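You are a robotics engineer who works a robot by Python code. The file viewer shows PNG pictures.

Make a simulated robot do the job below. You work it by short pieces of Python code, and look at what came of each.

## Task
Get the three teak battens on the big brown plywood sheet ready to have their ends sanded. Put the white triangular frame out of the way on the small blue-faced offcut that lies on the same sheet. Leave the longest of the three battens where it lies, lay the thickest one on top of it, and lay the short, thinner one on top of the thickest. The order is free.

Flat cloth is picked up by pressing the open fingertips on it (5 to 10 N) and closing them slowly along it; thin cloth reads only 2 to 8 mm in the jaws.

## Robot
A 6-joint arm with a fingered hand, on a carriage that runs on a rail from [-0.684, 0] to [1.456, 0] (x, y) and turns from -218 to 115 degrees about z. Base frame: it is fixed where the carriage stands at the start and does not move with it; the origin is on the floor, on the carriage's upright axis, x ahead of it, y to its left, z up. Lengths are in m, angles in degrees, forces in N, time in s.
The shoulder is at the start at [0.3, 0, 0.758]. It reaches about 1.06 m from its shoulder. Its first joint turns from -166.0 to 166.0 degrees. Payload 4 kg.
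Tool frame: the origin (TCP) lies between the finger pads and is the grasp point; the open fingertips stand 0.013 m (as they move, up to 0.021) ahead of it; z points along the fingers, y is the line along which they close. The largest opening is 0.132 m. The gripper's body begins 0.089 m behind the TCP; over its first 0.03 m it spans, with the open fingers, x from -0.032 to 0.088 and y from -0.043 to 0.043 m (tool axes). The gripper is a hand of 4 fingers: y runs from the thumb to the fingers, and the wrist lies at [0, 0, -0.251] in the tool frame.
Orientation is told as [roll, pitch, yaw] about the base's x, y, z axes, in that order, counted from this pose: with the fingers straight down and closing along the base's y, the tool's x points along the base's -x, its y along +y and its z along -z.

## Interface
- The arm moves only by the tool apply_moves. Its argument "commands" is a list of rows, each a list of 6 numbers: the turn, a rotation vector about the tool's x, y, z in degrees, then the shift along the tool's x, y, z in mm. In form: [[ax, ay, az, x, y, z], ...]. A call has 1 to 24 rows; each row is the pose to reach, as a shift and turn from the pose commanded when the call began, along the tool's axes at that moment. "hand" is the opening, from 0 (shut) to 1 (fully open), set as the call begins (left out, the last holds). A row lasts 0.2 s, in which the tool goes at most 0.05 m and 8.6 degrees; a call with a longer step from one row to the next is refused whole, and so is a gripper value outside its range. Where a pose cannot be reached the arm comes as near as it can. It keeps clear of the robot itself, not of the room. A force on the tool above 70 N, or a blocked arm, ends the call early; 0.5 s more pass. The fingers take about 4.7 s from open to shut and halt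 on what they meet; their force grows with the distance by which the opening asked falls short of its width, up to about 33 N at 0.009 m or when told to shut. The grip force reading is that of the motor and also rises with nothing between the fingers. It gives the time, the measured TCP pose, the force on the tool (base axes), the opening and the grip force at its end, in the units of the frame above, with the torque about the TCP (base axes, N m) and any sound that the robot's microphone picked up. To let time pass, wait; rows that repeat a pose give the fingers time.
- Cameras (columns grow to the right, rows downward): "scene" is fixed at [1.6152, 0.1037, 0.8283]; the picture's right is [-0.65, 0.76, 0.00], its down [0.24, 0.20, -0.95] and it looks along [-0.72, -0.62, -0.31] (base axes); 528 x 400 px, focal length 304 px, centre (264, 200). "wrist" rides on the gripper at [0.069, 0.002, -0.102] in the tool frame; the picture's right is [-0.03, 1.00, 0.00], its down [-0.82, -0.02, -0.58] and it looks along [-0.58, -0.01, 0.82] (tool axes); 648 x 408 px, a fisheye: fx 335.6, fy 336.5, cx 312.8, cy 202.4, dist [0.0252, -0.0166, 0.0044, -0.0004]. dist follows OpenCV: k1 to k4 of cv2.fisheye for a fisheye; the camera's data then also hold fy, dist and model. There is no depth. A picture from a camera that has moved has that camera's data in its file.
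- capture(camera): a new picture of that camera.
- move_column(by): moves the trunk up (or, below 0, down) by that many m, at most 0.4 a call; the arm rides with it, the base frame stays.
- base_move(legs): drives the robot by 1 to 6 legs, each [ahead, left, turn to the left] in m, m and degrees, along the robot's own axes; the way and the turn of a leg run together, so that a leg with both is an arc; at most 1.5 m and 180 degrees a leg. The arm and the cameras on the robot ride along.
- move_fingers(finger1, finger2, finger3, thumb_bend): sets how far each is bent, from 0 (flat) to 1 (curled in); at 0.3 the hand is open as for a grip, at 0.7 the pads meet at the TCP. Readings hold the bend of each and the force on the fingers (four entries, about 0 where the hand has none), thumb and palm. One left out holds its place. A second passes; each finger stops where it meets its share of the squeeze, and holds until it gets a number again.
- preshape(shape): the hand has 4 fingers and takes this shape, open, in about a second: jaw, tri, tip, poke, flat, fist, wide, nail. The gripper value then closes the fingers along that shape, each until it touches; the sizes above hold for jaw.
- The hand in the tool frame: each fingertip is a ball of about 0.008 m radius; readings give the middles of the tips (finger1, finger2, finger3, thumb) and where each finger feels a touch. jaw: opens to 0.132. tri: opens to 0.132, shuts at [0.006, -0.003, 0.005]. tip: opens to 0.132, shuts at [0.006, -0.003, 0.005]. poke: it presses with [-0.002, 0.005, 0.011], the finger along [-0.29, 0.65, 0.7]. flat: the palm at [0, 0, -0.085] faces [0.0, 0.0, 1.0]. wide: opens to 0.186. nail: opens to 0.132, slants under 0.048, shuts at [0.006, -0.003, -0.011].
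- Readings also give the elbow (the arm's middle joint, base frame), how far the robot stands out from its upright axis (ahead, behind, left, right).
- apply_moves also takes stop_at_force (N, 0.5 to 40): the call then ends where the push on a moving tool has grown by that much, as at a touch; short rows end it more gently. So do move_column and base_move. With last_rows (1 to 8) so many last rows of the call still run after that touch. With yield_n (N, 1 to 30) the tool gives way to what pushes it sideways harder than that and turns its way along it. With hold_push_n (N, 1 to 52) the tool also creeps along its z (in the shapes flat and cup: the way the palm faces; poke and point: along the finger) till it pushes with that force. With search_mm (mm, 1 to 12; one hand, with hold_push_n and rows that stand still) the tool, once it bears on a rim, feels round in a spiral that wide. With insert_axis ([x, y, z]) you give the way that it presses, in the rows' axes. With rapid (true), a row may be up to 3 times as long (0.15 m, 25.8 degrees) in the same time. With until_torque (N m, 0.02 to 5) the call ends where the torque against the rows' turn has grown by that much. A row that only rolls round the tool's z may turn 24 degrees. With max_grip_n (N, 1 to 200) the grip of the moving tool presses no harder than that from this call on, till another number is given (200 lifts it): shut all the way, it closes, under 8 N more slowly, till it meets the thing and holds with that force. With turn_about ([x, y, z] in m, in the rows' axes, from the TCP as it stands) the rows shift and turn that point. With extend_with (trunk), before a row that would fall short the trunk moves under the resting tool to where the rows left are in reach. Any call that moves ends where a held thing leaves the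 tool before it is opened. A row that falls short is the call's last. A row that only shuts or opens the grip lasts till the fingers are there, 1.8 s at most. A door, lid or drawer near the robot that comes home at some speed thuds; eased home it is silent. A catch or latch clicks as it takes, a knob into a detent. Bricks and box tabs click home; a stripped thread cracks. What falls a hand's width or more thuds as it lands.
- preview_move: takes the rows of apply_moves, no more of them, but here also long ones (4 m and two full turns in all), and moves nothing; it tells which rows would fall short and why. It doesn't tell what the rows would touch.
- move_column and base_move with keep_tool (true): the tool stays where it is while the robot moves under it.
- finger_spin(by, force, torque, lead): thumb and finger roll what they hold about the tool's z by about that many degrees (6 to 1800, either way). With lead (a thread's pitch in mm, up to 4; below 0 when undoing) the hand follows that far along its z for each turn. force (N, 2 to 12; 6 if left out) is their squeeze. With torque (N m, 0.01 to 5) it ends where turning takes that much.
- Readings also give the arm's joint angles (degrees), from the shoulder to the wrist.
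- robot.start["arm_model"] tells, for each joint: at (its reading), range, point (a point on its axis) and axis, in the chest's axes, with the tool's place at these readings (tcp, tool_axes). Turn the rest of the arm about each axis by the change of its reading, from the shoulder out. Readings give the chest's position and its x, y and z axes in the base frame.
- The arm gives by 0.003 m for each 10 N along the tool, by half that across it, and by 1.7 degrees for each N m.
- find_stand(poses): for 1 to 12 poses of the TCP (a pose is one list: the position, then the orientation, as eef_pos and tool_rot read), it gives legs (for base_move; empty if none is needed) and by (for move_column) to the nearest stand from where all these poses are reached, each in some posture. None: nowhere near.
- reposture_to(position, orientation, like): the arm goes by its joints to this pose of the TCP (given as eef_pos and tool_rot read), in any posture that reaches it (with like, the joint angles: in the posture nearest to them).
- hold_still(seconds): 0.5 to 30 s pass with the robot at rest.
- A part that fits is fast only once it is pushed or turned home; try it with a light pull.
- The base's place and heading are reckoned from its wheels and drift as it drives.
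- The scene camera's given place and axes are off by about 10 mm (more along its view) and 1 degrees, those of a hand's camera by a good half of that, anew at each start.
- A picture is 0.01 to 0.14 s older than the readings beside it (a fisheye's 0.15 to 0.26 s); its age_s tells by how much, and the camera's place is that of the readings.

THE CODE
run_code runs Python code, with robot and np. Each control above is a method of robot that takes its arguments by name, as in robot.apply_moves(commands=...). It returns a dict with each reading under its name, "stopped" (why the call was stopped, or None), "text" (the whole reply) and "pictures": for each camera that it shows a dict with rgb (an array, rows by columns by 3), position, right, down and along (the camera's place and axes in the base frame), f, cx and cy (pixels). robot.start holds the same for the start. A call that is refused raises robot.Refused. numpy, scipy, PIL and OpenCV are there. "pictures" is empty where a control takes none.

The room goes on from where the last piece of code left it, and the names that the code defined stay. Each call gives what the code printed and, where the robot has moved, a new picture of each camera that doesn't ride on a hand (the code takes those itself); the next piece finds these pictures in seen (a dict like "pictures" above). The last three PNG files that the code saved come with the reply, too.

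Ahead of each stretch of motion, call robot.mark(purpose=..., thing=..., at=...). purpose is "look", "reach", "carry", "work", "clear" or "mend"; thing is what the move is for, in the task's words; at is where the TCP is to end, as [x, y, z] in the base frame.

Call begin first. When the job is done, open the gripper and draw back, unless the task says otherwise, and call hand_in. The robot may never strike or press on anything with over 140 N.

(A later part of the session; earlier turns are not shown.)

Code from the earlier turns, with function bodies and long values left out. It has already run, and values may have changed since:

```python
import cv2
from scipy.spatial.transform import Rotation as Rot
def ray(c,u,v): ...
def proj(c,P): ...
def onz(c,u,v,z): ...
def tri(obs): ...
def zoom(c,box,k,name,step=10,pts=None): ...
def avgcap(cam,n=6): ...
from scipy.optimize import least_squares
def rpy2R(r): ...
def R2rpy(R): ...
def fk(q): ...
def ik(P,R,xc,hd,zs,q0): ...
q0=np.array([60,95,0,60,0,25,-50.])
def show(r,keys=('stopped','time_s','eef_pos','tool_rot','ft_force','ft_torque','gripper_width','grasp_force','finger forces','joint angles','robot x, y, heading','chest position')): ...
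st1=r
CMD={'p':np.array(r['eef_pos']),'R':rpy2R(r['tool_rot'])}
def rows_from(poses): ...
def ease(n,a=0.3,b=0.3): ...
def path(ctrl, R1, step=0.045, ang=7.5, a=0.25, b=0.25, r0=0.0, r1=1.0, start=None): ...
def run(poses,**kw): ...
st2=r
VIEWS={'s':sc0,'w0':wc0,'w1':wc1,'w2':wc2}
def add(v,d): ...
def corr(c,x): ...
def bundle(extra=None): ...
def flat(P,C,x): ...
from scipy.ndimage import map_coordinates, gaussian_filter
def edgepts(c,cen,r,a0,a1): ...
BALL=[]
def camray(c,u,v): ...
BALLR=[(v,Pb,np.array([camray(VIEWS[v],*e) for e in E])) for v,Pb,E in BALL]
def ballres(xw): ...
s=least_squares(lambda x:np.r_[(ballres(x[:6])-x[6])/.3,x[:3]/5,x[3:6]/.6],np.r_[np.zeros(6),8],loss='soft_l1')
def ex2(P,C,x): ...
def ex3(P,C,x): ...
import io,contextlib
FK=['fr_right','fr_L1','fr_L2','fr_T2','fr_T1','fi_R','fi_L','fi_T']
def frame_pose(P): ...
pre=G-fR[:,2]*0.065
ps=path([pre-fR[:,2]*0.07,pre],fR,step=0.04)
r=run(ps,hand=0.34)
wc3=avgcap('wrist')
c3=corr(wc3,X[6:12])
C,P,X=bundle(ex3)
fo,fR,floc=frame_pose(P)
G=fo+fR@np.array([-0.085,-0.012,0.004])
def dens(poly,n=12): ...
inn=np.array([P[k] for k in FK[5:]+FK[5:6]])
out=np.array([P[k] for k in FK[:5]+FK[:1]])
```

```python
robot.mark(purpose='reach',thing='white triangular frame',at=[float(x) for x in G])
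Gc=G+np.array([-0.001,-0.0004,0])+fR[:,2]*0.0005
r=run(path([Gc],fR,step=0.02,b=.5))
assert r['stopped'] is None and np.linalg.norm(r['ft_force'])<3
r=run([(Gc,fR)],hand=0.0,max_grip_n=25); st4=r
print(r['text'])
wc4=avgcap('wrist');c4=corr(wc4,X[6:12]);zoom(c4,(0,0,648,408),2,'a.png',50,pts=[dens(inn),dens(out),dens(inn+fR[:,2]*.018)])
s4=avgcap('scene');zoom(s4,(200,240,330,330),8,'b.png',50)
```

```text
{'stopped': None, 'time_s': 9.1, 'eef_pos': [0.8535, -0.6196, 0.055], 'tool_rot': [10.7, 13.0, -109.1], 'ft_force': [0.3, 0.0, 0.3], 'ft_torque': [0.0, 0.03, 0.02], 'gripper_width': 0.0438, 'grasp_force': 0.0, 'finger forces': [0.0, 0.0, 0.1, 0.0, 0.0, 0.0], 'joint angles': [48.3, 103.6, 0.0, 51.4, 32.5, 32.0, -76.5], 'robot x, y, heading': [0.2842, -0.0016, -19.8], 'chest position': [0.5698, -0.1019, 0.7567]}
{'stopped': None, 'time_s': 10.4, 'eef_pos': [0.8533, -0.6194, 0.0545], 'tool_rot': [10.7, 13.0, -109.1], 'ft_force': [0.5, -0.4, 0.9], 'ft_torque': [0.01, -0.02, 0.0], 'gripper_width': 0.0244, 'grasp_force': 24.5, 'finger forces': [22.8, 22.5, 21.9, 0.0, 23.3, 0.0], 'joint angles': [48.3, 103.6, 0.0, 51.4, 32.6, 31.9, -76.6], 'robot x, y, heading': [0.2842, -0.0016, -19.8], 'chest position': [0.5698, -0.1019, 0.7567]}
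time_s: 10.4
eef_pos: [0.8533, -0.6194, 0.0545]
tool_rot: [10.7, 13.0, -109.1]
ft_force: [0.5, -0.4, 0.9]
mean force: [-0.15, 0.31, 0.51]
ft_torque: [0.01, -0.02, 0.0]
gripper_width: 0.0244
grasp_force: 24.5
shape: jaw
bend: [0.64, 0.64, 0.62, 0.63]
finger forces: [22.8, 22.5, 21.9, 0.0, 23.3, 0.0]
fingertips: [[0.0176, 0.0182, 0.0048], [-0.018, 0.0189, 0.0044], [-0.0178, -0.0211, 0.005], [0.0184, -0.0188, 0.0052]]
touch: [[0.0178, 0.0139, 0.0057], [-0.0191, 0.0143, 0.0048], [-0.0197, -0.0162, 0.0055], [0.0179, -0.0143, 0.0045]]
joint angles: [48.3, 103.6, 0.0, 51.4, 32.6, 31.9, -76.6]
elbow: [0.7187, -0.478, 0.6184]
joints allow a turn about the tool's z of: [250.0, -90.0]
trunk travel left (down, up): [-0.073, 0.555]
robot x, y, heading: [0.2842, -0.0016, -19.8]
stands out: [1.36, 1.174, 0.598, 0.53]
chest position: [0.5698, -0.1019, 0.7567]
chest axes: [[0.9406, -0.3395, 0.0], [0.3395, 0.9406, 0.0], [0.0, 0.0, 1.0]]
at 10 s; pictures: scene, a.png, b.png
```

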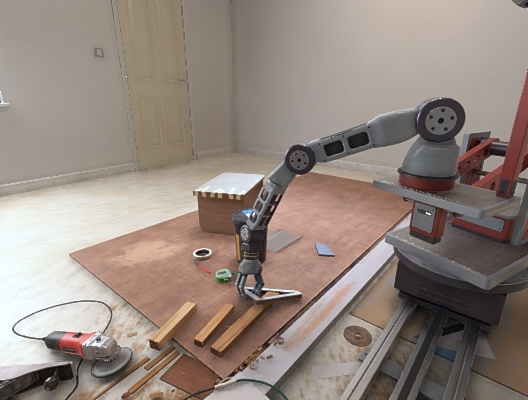

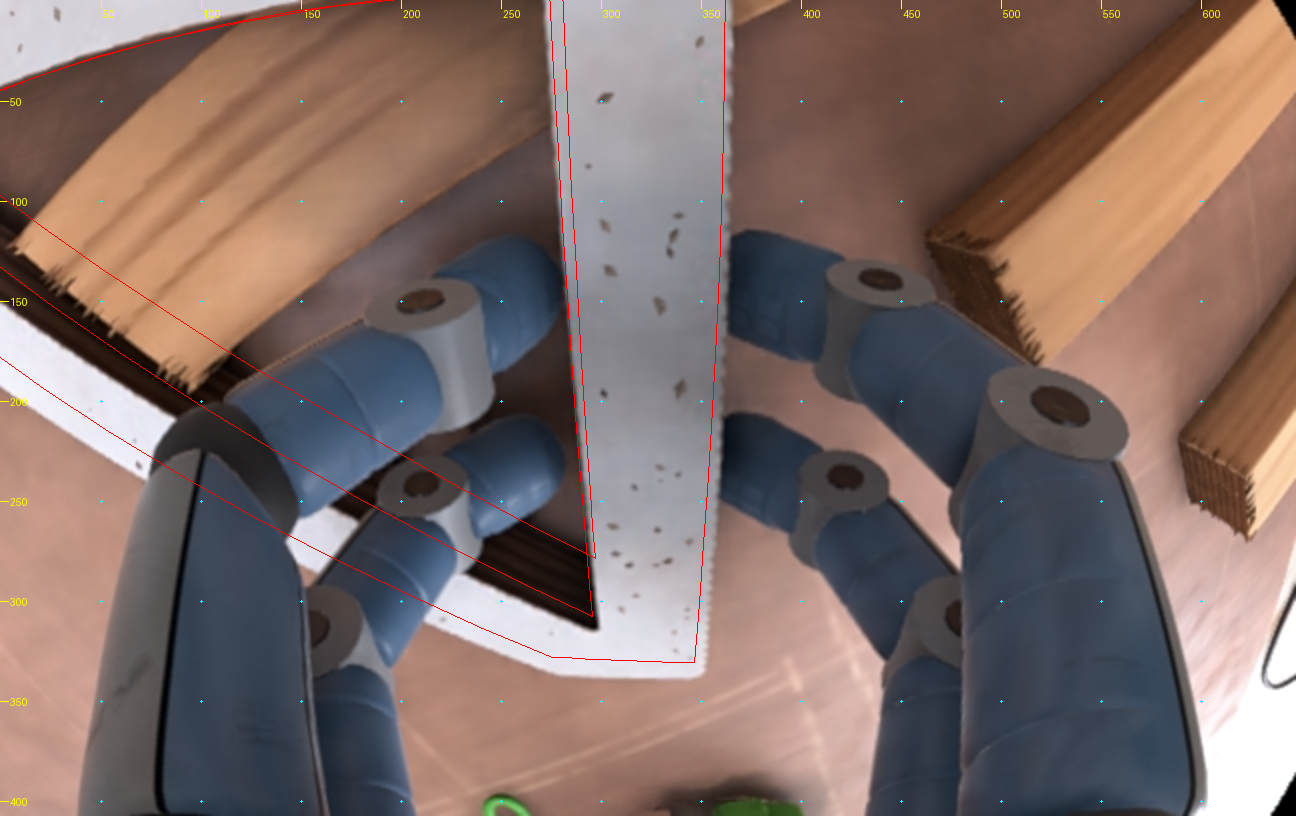

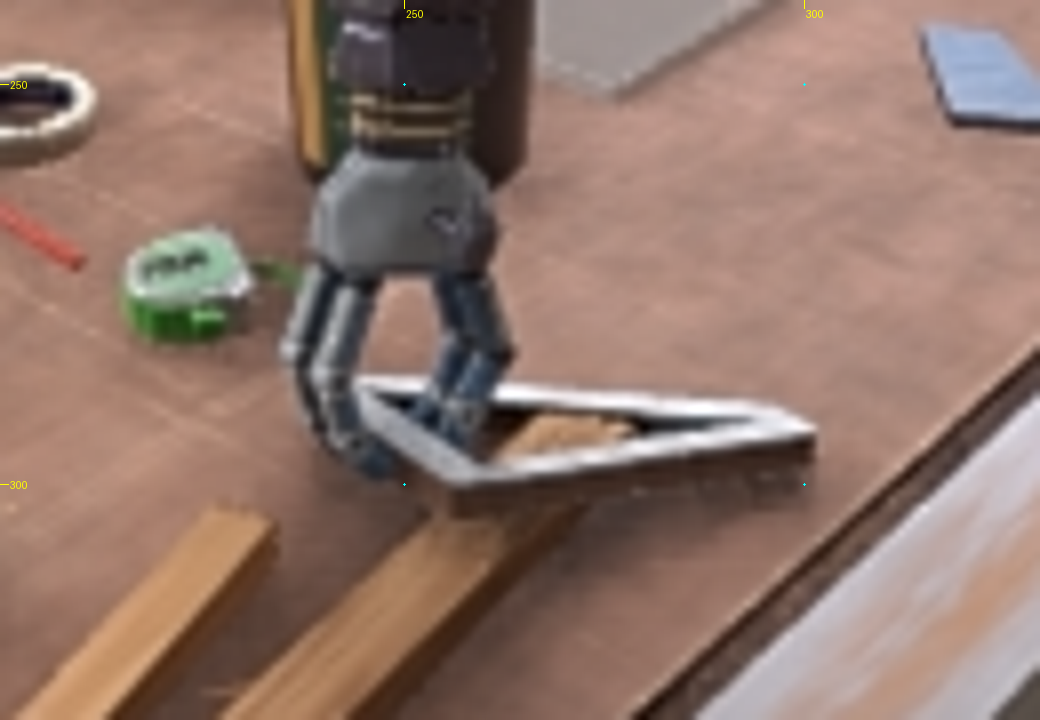

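```python
wc4=avgcap('wrist');c4=corr(wc4,X[6:12]);zoom(c4,(200,0,450,360),4,'a.png',20)
ZS=0.020
blue_px=[(314.7,242.3),(324.5,243.3),(334.3,254.3),(318.3,253.3)]
print('blue corner tri',tri([(C['s'],334.3,254.3),(C['w2'],31.5,189.5)]))
for z in (0.029,0.032): print(np.array([onz(C['s'],u,v,z) for u,v in blue_px]))
print('bottom',onz(C['s'],334.3,256.4,ZS),onz(C['w2'],35,186,ZS),onz(C['w2'],31.5,189.5,0.032))
print('bucket',[onz(C['s'],u,v,ZS) for u,v in [(237,259),(251,265.5),(266,259)]],onz(C['w2'],250,250,ZS))
print('grey',[onz(C['s'],u,v,ZS) for u,v in [(276,253),(302.5,236.5),(280,229)]])
```

```text
blue corner tri (array([ 0.2805, -0.5262,  0.0258]), [6.773125661722628e-05, 6.77312566172304e-05])
[[ 0.2314 -0.6766  0.029 ]
 [ 0.2063 -0.6271  0.029 ]
 [ 0.286  -0.5236  0.029 ]
 [ 0.3311 -0.5946  0.029 ]]
[[ 0.2366 -0.6737  0.032 ]
 [ 0.2117 -0.6243  0.032 ]
 [ 0.291  -0.5212  0.032 ]
 [ 0.336  -0.5919  0.032 ]]
bottom [ 0.2914 -0.5201  0.02  ] [ 0.2886 -0.5253  0.02  ] [ 0.2894 -0.5252  0.032 ]
bucket [array([ 0.6422, -0.8979,  0.02  ]), array([ 0.6429, -0.7984,  0.02  ]), array([ 0.545 , -0.7814,  0.02  ])] [ 0.6213 -0.7857  0.02  ]
grey [array([ 0.4608, -0.7806,  0.02  ]), array([ 0.1962, -0.7824,  0.02  ]), array([ 0.1961, -0.9533,  0.02  ])]
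at 10 s; pictures: a.png
```

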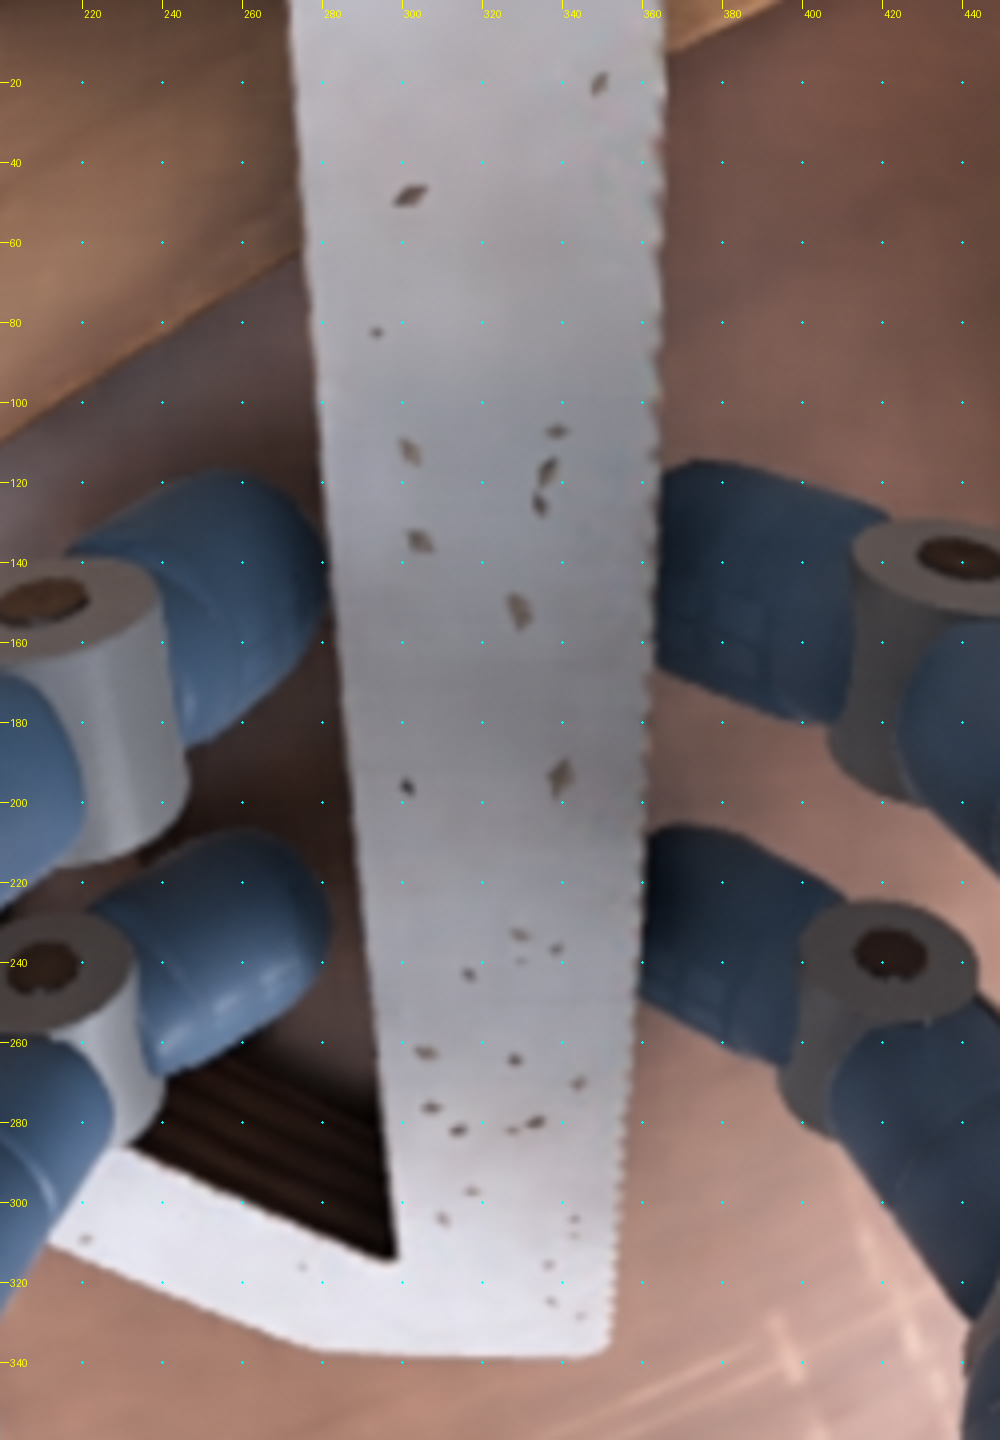

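```python
from scipy.spatial import ConvexHull
from matplotlib.path import Path as MP
```

```text
Traceback (most recent call last):
  File "code14", line 3, in <module>
    from matplotlib.path import Path as MP
ModuleNotFoundError: No module named 'matplotlib'
at 10 s; pictures: none, as the robot has not moved
```

```python
FO=floc[:5,:2]-[-0.085,-0.012];FI=floc[5:,:2]-[-0.085,-0.012]
def inside(poly,pts):
    poly=np.array(poly);e=np.roll(poly,-1,0)-poly
    cr=e[:,None,0]*(pts[None,:,1]-poly[:,None,1])-e[:,None,1]*(pts[None,:,0]-poly[:,None,0])
    return (cr>0).all(0)|(cr<0).all(0)
g=np.mgrid[-.1:.11:.0015,-.21:.02:.0015].reshape(2,-1).T
FP=g[inside(FO,g)&~inside(FI,g)];COM=FP.mean(0);print('COM',COM,'area',len(FP)*.0015**2)
def margin(blue,cxy,yaw):
    M=rpy2R([0,0,yaw])[:2,:2];B=(blue-cxy)@M+COM
    q=FP[inside(B,FP)]
    if len(q)<5: return -1,0
    h=cv2.convexHull((q*1000).astype(np.float32))
    return cv2.pointPolygonTest(h,tuple(map(float,COM*1000)),True),len(q)*2.25
def best(blue,yaws,e=.006,rng=.016):
    cen=np.array([cv2.moments((blue*1000).astype(np.float32))[k] for k in('m10','m01')])/cv2.moments((blue*1000).astype(np.float32))['m00']/1000
    print('cen',cen)
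    for y in yaws:
        res=[]
        for dx in np.arange(-rng,rng+1e-6,.004):
            for dy in np.arange(-rng,rng+1e-6,.004):
                c=cen+[dx,dy]
                res.append((min(margin(blue,c+d,y)[0] for d in np.array([[e,0],[-e,0],[0,e],[0,-e]])),dx,dy))
        b=max(res);print(y,np.round(b,3),np.round(margin(blue,cen+b[1:],y),1),'centred',np.round(margin(blue,cen,y),1))
    return cen
blue=np.array([onz(C['s'],u,v,0.029)[:2] for u,v in blue_px])
cen=best(blue,range(-170,-49,10))
```

```text
COM [ 0.0247 -0.0761] area 0.01372725
cen [ 0.2671 -0.6024]
-170 [28.771  0.008  0.008] [  34.5 1440. ] centred [  33.1 1341. ]
-160 [24.023  0.004  0.004] [  28.2 1656. ] centred [  26.1 1737. ]
-150 [29.02   0.004  0.004] [  33.8 2133. ] centred [  32.8 2340. ]
-140 [28.283  0.     0.   ] [  33.1 2765.2] centred [  33.1 2765.2]
-130 [27.951  0.     0.   ] [  33.  2783.2] centred [  33.  2783.2]
-120 [26.812 -0.008 -0.008] [  31.6 2884.5] centred [  28.2 2504.2]
-110 [26.007 -0.012 -0.012] [  30.8 2722.5] centred [  23.7 2324.2]
-100 [25.35  -0.016 -0.016] [  30.1 2513.2] centred [  21.3 2216.2]
-90 [26.136 -0.012 -0.012] [  30.9 2416.5] centred [  20.1 2146.5]
-80 [26.537 -0.008 -0.008] [  31.6 2259. ] centred [  19.  2110.5]
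-70 [26.757 -0.008 -0.008] [  31.5 2124. ] centred [  19.4 2043. ]
-60 [24.408 -0.008 -0.012] [  30.2 2040.8] centred [  20.7 1867.5]
-50 [20.255 -0.008 -0.016] [  26.3 1872. ] centred [  21.1 1575. ]
at 10 s; pictures: none, as the robot has not moved
```

```python
robot.mark(purpose='carry',thing='white triangular frame',at=[0.31,-0.67,0.042])
ps=path([Gc-fR[:,2]*0.05,[0.82,-0.625,0.14]],rpy2R([0,0,-111]),step=0.025,ang=6,a=.5,b=.1,r0=.2)
r=run(ps);st5=r;print(r['text'])
wc5=avgcap('wrist');zoom(wc5,(0,0,648,408),2,'a.png',20)
s5=avgcap('scene');zoom(s5,(200,230,330,330),8,'b.png',10)
```

```text
{'stopped': None, 'time_s': 11.8, 'eef_pos': [0.8191, -0.6234, 0.14], 'tool_rot': [0.4, -0.1, -111.0], 'ft_force': [-0.6, 0.3, -2.0], 'ft_torque': [-0.12, -0.12, -0.01], 'gripper_width': 0.0243, 'grasp_force': 25.6, 'finger forces': [23.5, 24.0, 23.2, 0.0, 24.3, 0.0], 'joint angles': [44.4, 87.3, 0.0, 75.1, 0.6, 17.3, -43.8], 'robot x, y, heading': [0.2842, -0.0017, -19.8], 'chest position': [0.5698, -0.1019, 0.7567]}
time_s: 11.8
eef_pos: [0.8191, -0.6234, 0.14]
tool_rot: [0.4, -0.1, -111.0]
ft_force: [-0.6, 0.3, -2.0]
ft_torque: [-0.12, -0.12, -0.01]
gripper_width: 0.0243
grasp_force: 25.6
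shape: jaw
bend: [0.64, 0.64, 0.62, 0.63]
finger forces: [23.5, 24.0, 23.2, 0.0, 24.3, 0.0]
fingertips: [[0.0183, 0.0177, 0.0041], [-0.0184, 0.0191, 0.0047], [-0.0178, -0.0211, 0.005], [0.0184, -0.0188, 0.0052]]
touch: [[0.0183, 0.0124, 0.0046], [-0.0189, 0.0133, 0.0042], [-0.0195, -0.0164, 0.0044], [0.018, -0.015, 0.0047]]
joint angles: [44.4, 87.3, 0.0, 75.1, 0.6, 17.3, -43.8]
elbow: [0.7513, -0.4878, 0.738]
joints allow a turn about the tool's z of: [210.0, -130.0]
trunk travel left (down, up): [-0.073, 0.555]
robot x, y, heading: [0.2842, -0.0017, -19.8]
stands out: [1.36, 1.174, 0.598, 0.53]
chest position: [0.5698, -0.1019, 0.7567]
chest axes: [[0.9406, -0.3395, 0.0], [0.3395, 0.9406, 0.0], [0.0, 0.0, 1.0]]
at 12 s; pictures: scene, a.png, b.png
```

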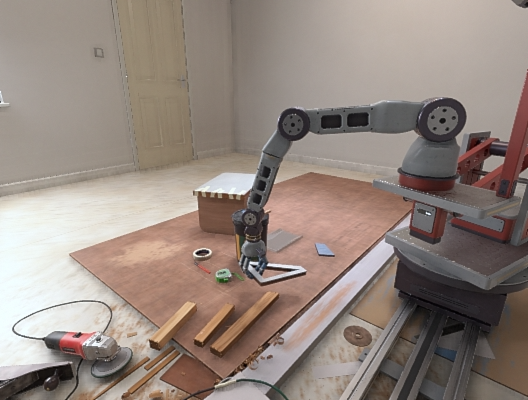

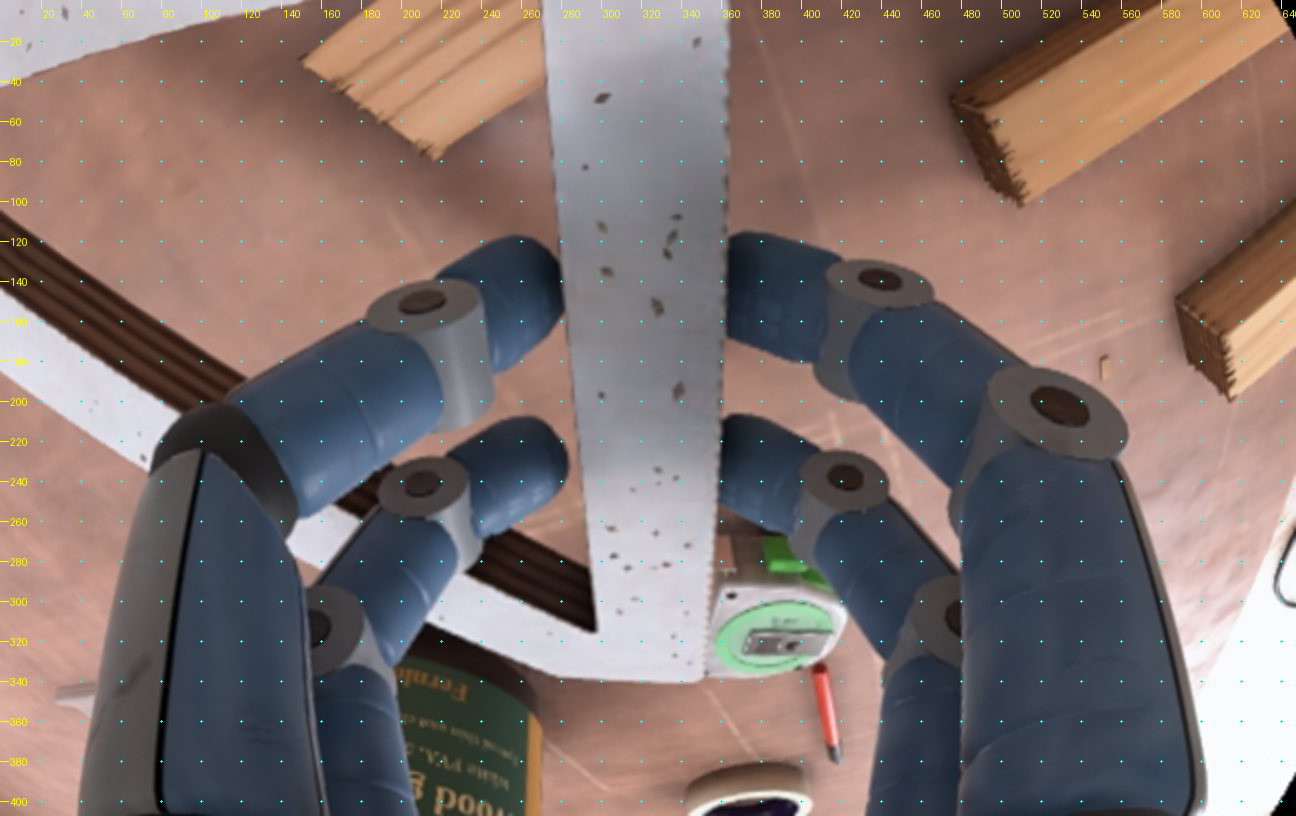

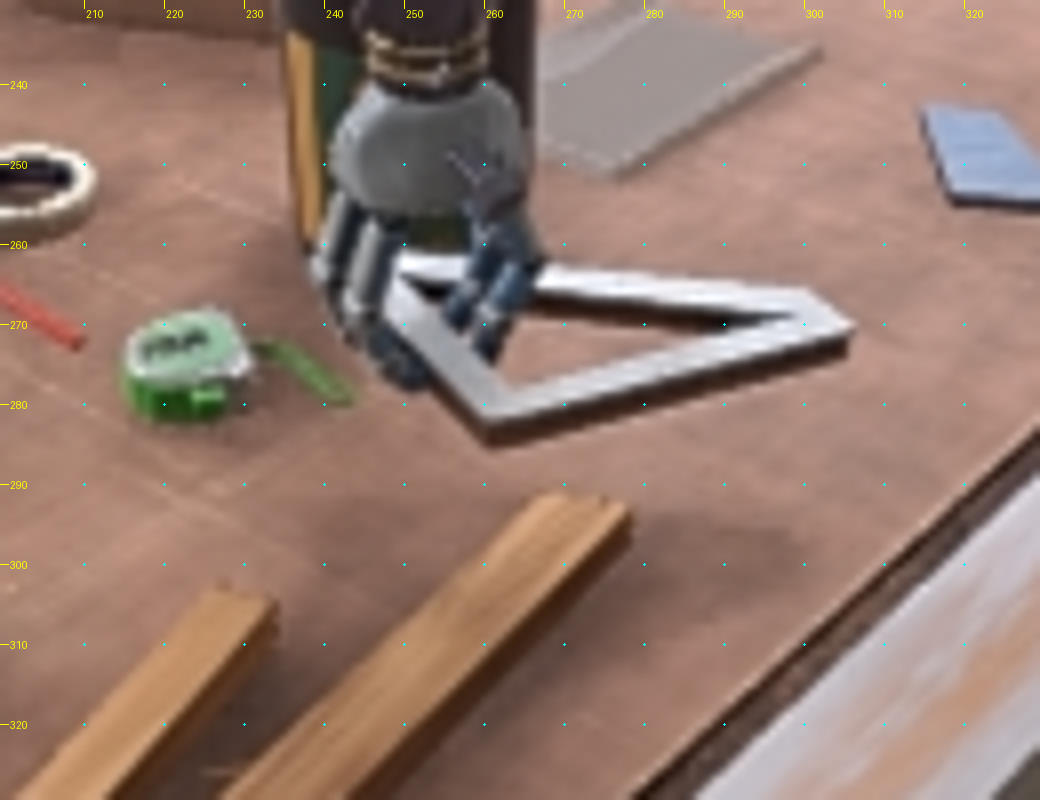

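```python
robot.mark(purpose='carry',thing='white triangular frame',at=[0.31,-0.67,0.042])
ps=path([[0.60,-0.60,0.16],[0.42,-0.615,0.15],[0.345,-0.635,0.115]],rpy2R([0,0,-127]),step=0.045,ang=6,a=.2,b=.3)
print(len(ps),robot.preview_move(commands=rows_from(ps))['text'])
r=run(ps);st6=r
wc6=avgcap('wrist');zoom(wc6,(0,0,648,408),2,'a.png',20)
s6=avgcap('scene');zoom(s6,(280,200,360,270),14,'b.png',10)
zoom(wc6,(0,0,360,260),4,'c.png',10)
```

```text
13 every row is in reach
fingertips at the last pose, as now bent (base frame): [[0.369, -0.63, 0.111], [0.348, -0.659, 0.111], [0.317, -0.635, 0.11], [0.34, -0.608, 0.11]]
{'stopped': None, 'time_s': 14.8, 'eef_pos': [0.3439, -0.6352, 0.1147], 'tool_rot': [0.0, 0.0, -127.1], 'ft_force': [0.3, -0.2, -1.5], 'ft_torque': [-0.11, -0.08, -0.02], 'gripper_width': 0.0243, 'grasp_force': 24.9, 'finger forces': [23.5, 23.9, 23.2, 0.0, 24.3, 0.0], 'joint angles': [93.0, 91.0, 0.0, 70.9, 0.3, 18.1, -76.0], 'robot x, y, heading': [0.2862, -0.0005, -20.0], 'chest position': [0.5698, -0.1019, 0.7567]}
at 15 s; pictures: scene, a.png, b.png, c.png
```

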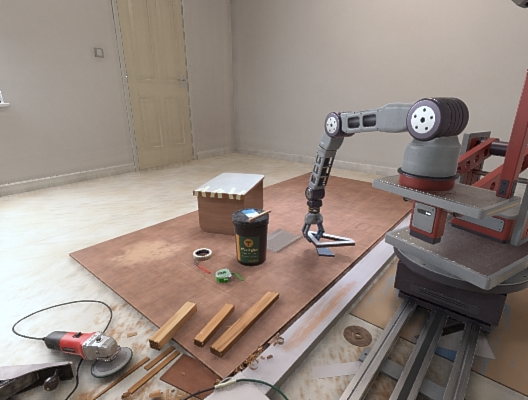

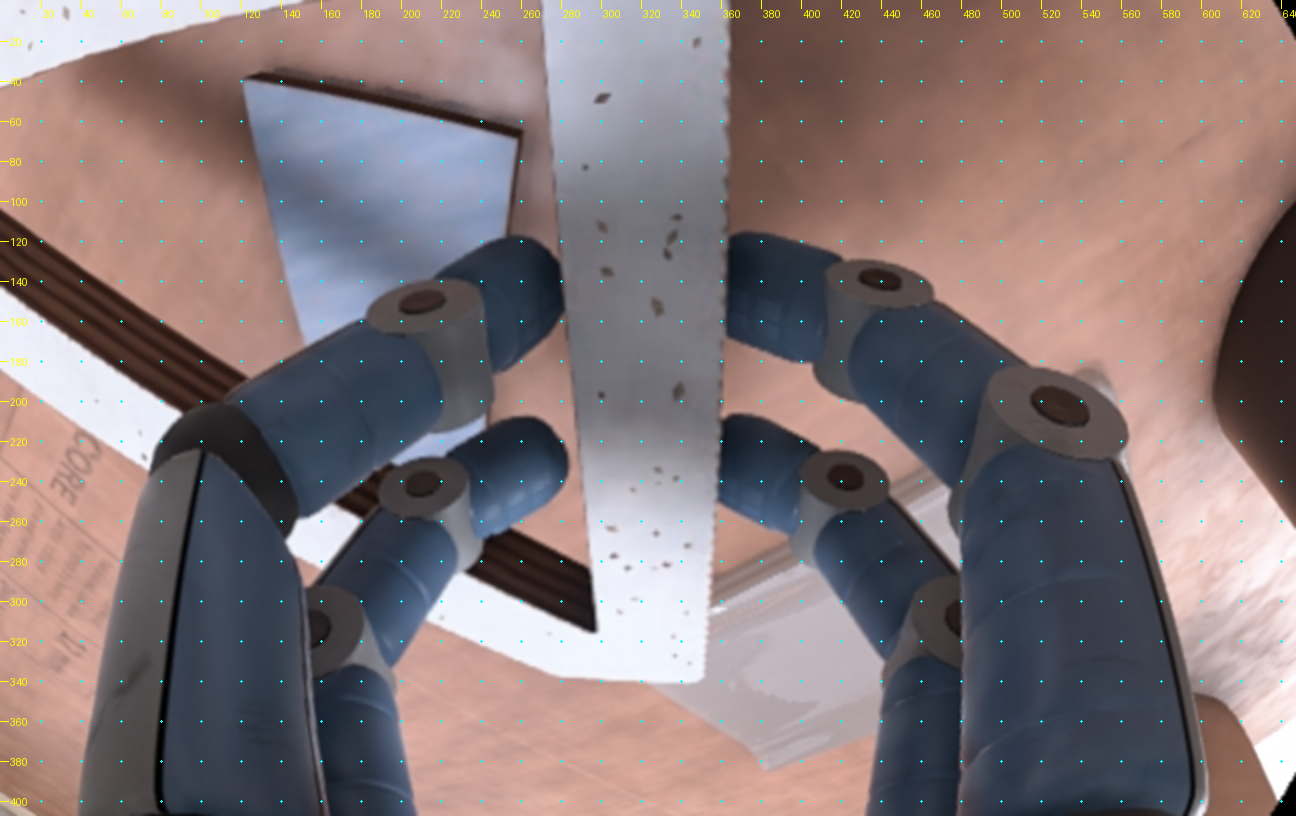

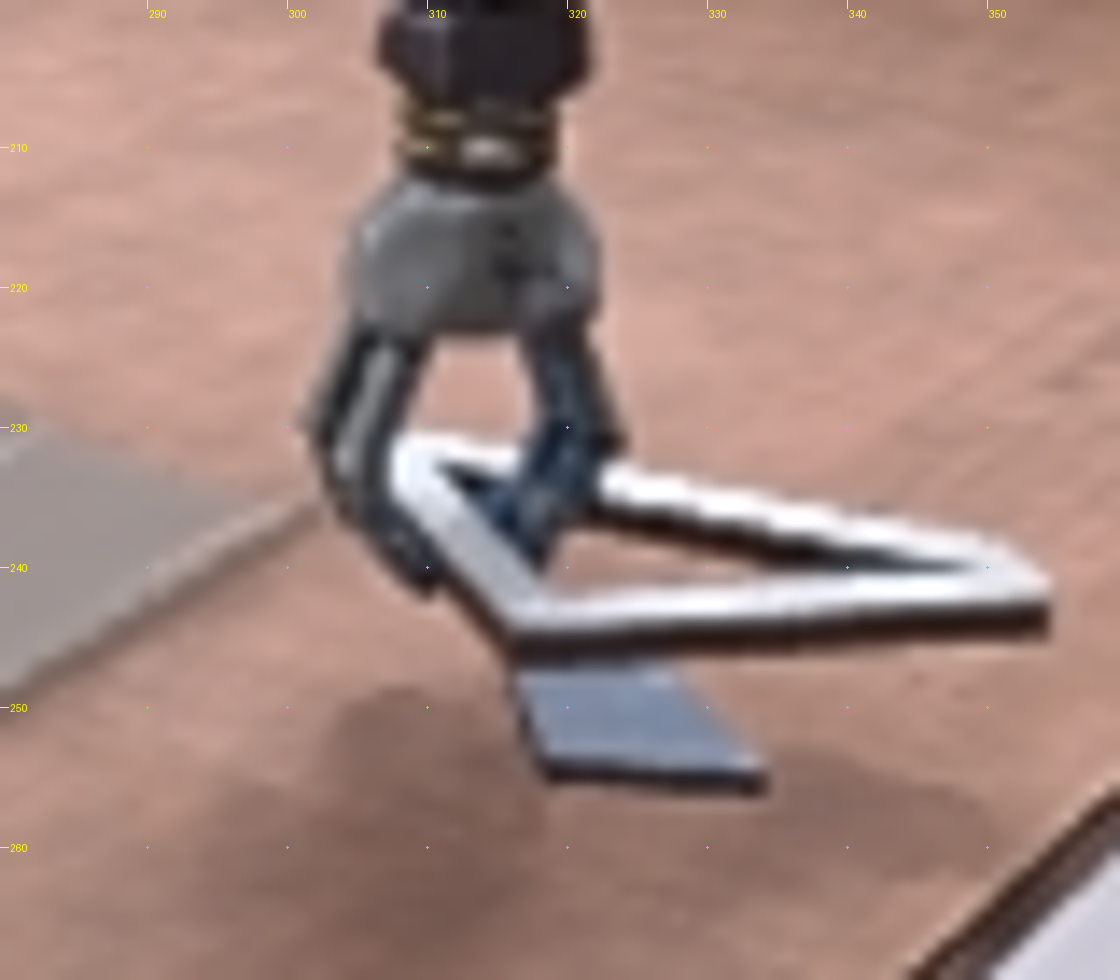

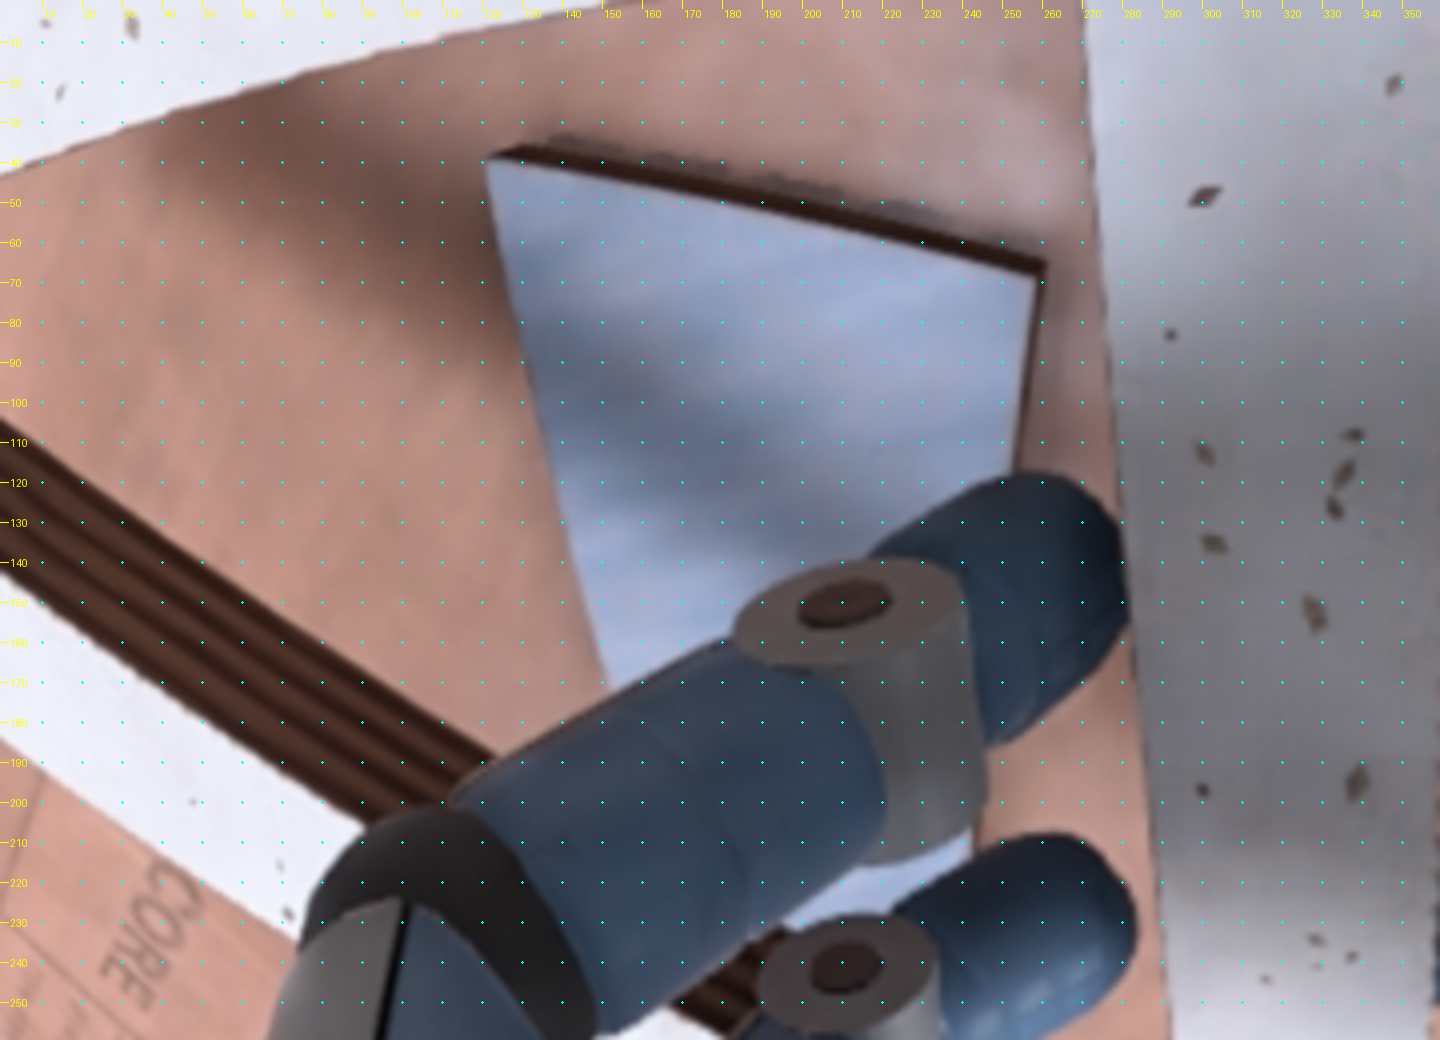

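```python
VIEWS['w5']=wc5;VIEWS['w6']=wc6;VIEWS['w4']=wc4
add('w5',{'long_fl':(218,79.5),'long_fr':(149.5,30.5),'sc1':(365,297),'sc3':(405,325.5),'pen_r':(410,331),'pen_k':(418,381),'short_frb':(473.5,49),'thick_frb':(586.5,150)})
add('w4',{'long_fl':(94,196),'long_fr':(3,122),'short_frb':(461.5,118),'thick_frb':(588,218)})
add('w6',{'bl_a':(120.5,38.7),'bl_b':(258.7,69),'bl_bb':(261.5,64.5),'bl_ab':(130,35.3)})
add('s',{'bl_a':(334.3,254.3),'bl_b':(318.3,253.3),'bl_ab':(334.1,256.3),'bl_bb':(318.2,255.3)});add('w2',{'bl_a':(31.5,189.5)})
def ex4(P,C,x):
    z=np.array([P[k][2] for k in('short_frb','thick_frb','bl_bb','bl_ab')])
    return ex3(P,C,x)+list((z-z.mean())/.0007)+list((P['bl_a']-P['bl_ab'])[:2]/.0003)+list((P['bl_b']-P['bl_bb'])[:2]/.0003)+[(P['bl_a'][2]-P['bl_b'][2])/.0003]
with contextlib.redirect_stdout(io.StringIO()): C,P,X=bundle(ex4)
print(X[:12]);[print(k,P[k]) for k in P if k[:2] in('bl','lo','sh','th','ch')]
fo,fR,floc=frame_pose(P);L=dict(zip(FK,np.c_[floc[:,:2]-[-0.085,-0.012],np.zeros(8)]))
def toolpose(st): return np.array(st['eef_pos']),rpy2R(st['tool_rot'])
def lineres(c,A,B,uv):
    o,d=ray(c,*uv);n=np.cross(A-o,B-o);return d@n/np.linalg.norm(n)*c['f']
def fres(x):
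    M=Rot.from_rotvec(np.radians(x[3:])).as_matrix();o=[]
    def W(st,k):
        p,R=toolpose(st);return p+R@(M@L[k]+x[:3]/1000)
    c6=corr(wc6,X[6:12])
    for k,uv in {'fi_L':(297.7,316.3),'fr_L1':(351,340.3),'fr_L2':(276,337.3)}.items(): o+=list(proj(c6,W(st6,k))-uv)
    for a,b,uv in [('fi_R','fi_T',(0,43)),('fi_R','fi_T',(100,11.3)),('fi_R','fi_L',(270.5,0)),('fi_L','fi_T',(0,142.5)),('fi_L','fi_T',(90,205)),('fr_L2','fr_T2',(0,185.5)),('fr_right','fr_L1',(364,10))]: o.append(lineres(c6,W(st6,a),W(st6,b),uv))
    for st,k,uv in [(st5,'fr_right',(260.3,282.3)),(st5,'fr_T1',(306.5,270.7)),(st5,'fr_T2',(300,265.7)),(st6,'fr_right',(316,244.3)),(st6,'fr_T1',(355,242))]: o+=list((proj(C['s'],W(st,k))-uv)*2)
    return o
s=least_squares(fres,np.zeros(6));print('in hand',s.x,np.round(s.fun,1));xh=s.x
zb=P['bl_a'][2]
blue=np.array([onz(C['s'],u,v,zb)[:2] for u,v in blue_px]);blue[2]=P['bl_a'][:2];blue[3]=P['bl_b'][:2];print(blue)
zoom(C['w6'],(0,0,360,260),3,'c.png',50,pts=[dens(np.c_[np.vstack([blue,blue[:1]]),np.full(5,zb)])])
cen=best(blue,[-140,-135,-130,-125],rng=.008)
```

```text
[ 0.1348  3.1059 -3.3636 -0.9442  0.612   0.1568 -0.8673 -0.4436  6.4246
 -0.2826 -0.1971 -0.3018]
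long_nl [ 1.129  -0.5379  0.0476]
long_nr [ 1.1249 -0.4938  0.0479]
short_nl [ 1.1437 -0.606   0.046 ]
short_nr [ 1.1341 -0.5724  0.0461]
short_fl [ 0.9401 -0.66    0.0459]
short_fr [ 0.9304 -0.6261  0.0459]
thick_nl [ 1.2472 -0.7096  0.0563]
thick_nr [ 1.2341 -0.6723  0.0561]
thick_fl [ 1.0451 -0.7747  0.0566]
thick_fr [ 1.0283 -0.7345  0.0557]
long_fl [ 0.7776 -0.5836  0.0476]
long_fr [ 0.7558 -0.5389  0.0478]
chip [ 1.2486 -0.8363  0.0032]
short_frb [ 0.9317 -0.627   0.0211]
thick_frb [ 1.0308 -0.7402  0.021 ]
bl_a [ 0.2906 -0.5262  0.0324]
bl_b [ 0.3365 -0.595   0.0324]
bl_bb [ 0.3365 -0.595   0.0211]
bl_ab [ 0.2906 -0.5262  0.021 ]
in hand [ 1.0339  1.2659 -6.5963 -1.0777 -0.1056 -0.652 ] [-0.3 -0.7 -0.7  0.4  1.1  0.5  0.1  0.  -0.1 -0.2 -0.2  0.2  0.2  0.4
  0.1 -0.3 -0.1  1.1  0.3 -0.2 -0.3  0.1 -0.6]
[[ 0.2374 -0.6769]
 [ 0.2123 -0.6279]
 [ 0.2906 -0.5262]
 [ 0.3365 -0.595 ]]
cen [ 0.2726 -0.6035]
-140 [28.024  0.     0.   ] [  32.8 2682. ] centred [  32.8 2682. ]
-135 [28.077  0.     0.   ] [  32.9 2765.2] centred [  32.9 2765.2]
-130 [27.758  0.     0.   ] [  32.8 2731.5] centred [  32.8 2731.5]
-125 [27.358 -0.004 -0.004] [  32.  2848.5] centred [  31.9 2592. ]
at 15 s; pictures: c.png
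```

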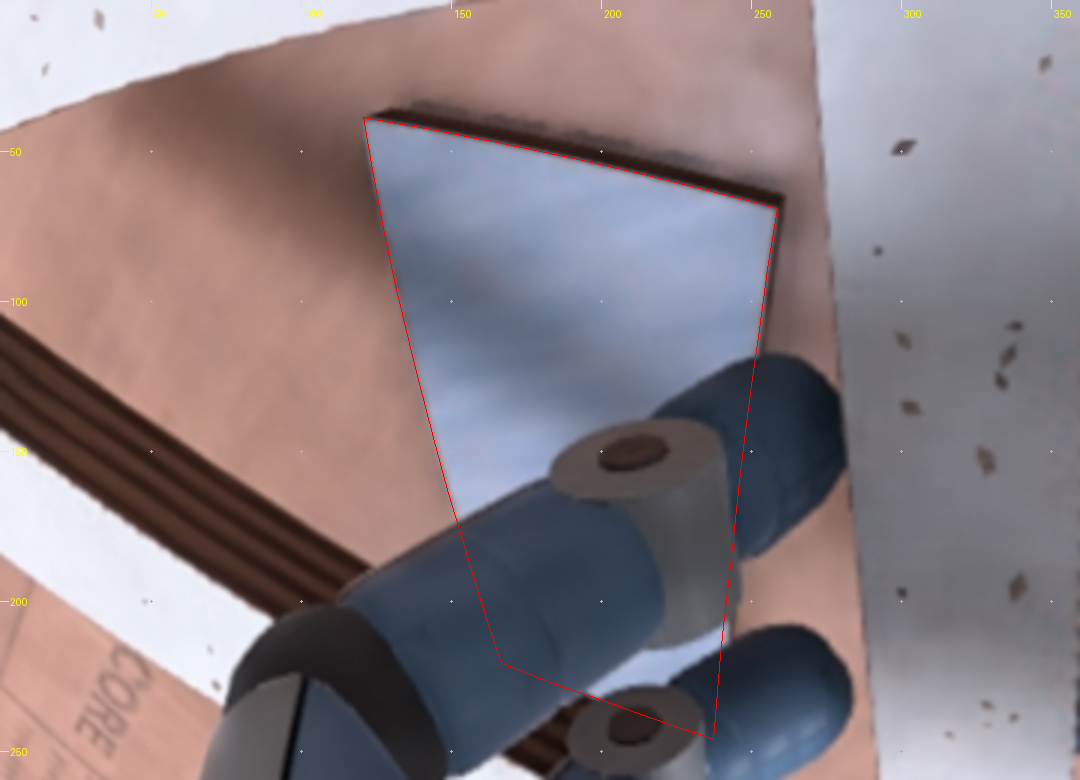

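```python
M=Rot.from_rotvec(np.radians(xh[3:])).as_matrix()
Rf=rpy2R([0,0,-131]);Rt=Rf@M.T
T=np.r_[cen,zb+0.018]-Rt@(M@np.r_[COM,0]+xh[:3]/1000);print(T,R2rpy(Rt))
robot.mark(purpose='carry',thing='white triangular frame',at=[float(x) for x in T])
r=run(path([T+[0,0,0.045],T+[0,0,0.007]],Rt,step=0.025,b=.5,r1=.8))
assert r['stopped'] is None
r=run([(T+[0,0,0.007-0.002*i],Rt) for i in range(1,9)],stop_at_force=2.5);st7=r;print(r['text'])
wc7=avgcap('wrist');zoom(wc7,(0,0,648,408),2,'a.png',20)
s7=avgcap('scene');zoom(s7,(280,210,360,270),14,'b.png',10)
```

```text
[ 0.3122 -0.6719  0.0439] [  -1.0783    0.0995 -131.653 ]
{'stopped': None, 'time_s': 16.3, 'eef_pos': [0.3104, -0.6711, 0.0516], 'tool_rot': [-1.0, -0.1, -131.4], 'ft_force': [0.1, 0.9, -2.0], 'ft_torque': [-0.12, -0.12, 0.01], 'gripper_width': 0.0243, 'grasp_force': 24.3, 'finger forces': [23.6, 23.9, 23.2, 0.0, 24.3, 0.0], 'joint angles': [94.1, 105.8, 0.0, 43.0, -1.8, 31.4, -71.0], 'robot x, y, heading': [0.2861, -0.0005, -20.0], 'chest position': [0.5698, -0.1019, 0.7567]}
{'stopped': "stopped in row 5: the force on the tool changed by as much as was asked; the commanded pose now lies on the row's line, as far along as the tool got", 'time_s': 17.9, 'eef_pos': [0.3109, -0.6704, 0.0451], 'tool_rot': [-1.0, -0.1, -131.4], 'ft_force': [0.0, -0.3, -1.4], 'ft_torque': [-0.08, -0.04, 0.0], 'gripper_width': 0.0243, 'grasp_force': 25.0, 'finger forces': [23.8, 24.1, 23.3, 0.0, 24.4, 0.0], 'joint angles': [94.0, 107.1, 0.0, 41.2, -1.9, 32.0, -70.8], 'robot x, y, heading': [0.2861, -0.0005, -20.0], 'chest position': [0.5698, -0.1019, 0.7567]}
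time_s: 17.9
eef_pos: [0.3109, -0.6704, 0.0451]
tool_rot: [-1.0, -0.1, -131.4]
ft_force: [0.0, -0.3, -1.4]
ft_torque: [-0.08, -0.04, 0.0]
gripper_width: 0.0243
grasp_force: 25.0
shape: jaw
bend: [0.64, 0.64, 0.62, 0.63]
finger forces: [23.8, 24.1, 23.3, 0.0, 24.4, 0.0]
fingertips: [[0.0183, 0.0177, 0.0041], [-0.0184, 0.0191, 0.0047], [-0.0178, -0.0211, 0.005], [0.0184, -0.0188, 0.0052]]
touch: [[0.0174, 0.0135, 0.0047], [-0.0198, 0.0139, 0.0045], [-0.0188, -0.0169, 0.005], [0.0183, -0.0139, 0.0043]]
joint angles: [94.0, 107.1, 0.0, 41.2, -1.9, 32.0, -70.8]
elbow: [0.4092, -0.4629, 0.5933]
joints allow a turn about the tool's z of: [240.0, -100.0]
trunk travel left (down, up): [-0.073, 0.555]
robot x, y, heading: [0.2861, -0.0005, -20.0]
stands out: [1.36, 1.174, 0.598, 0.675]
chest position: [0.5698, -0.1019, 0.7567]
chest axes: [[0.9406, -0.3395, 0.0], [0.3395, 0.9406, 0.0], [0.0, 0.0, 1.0]]
stopped in row 5: the force on the tool changed by as much as was asked; the commanded pose now lies on the row's line, as far along as the tool got
at 18 s; pictures: scene, a.png, b.png
```

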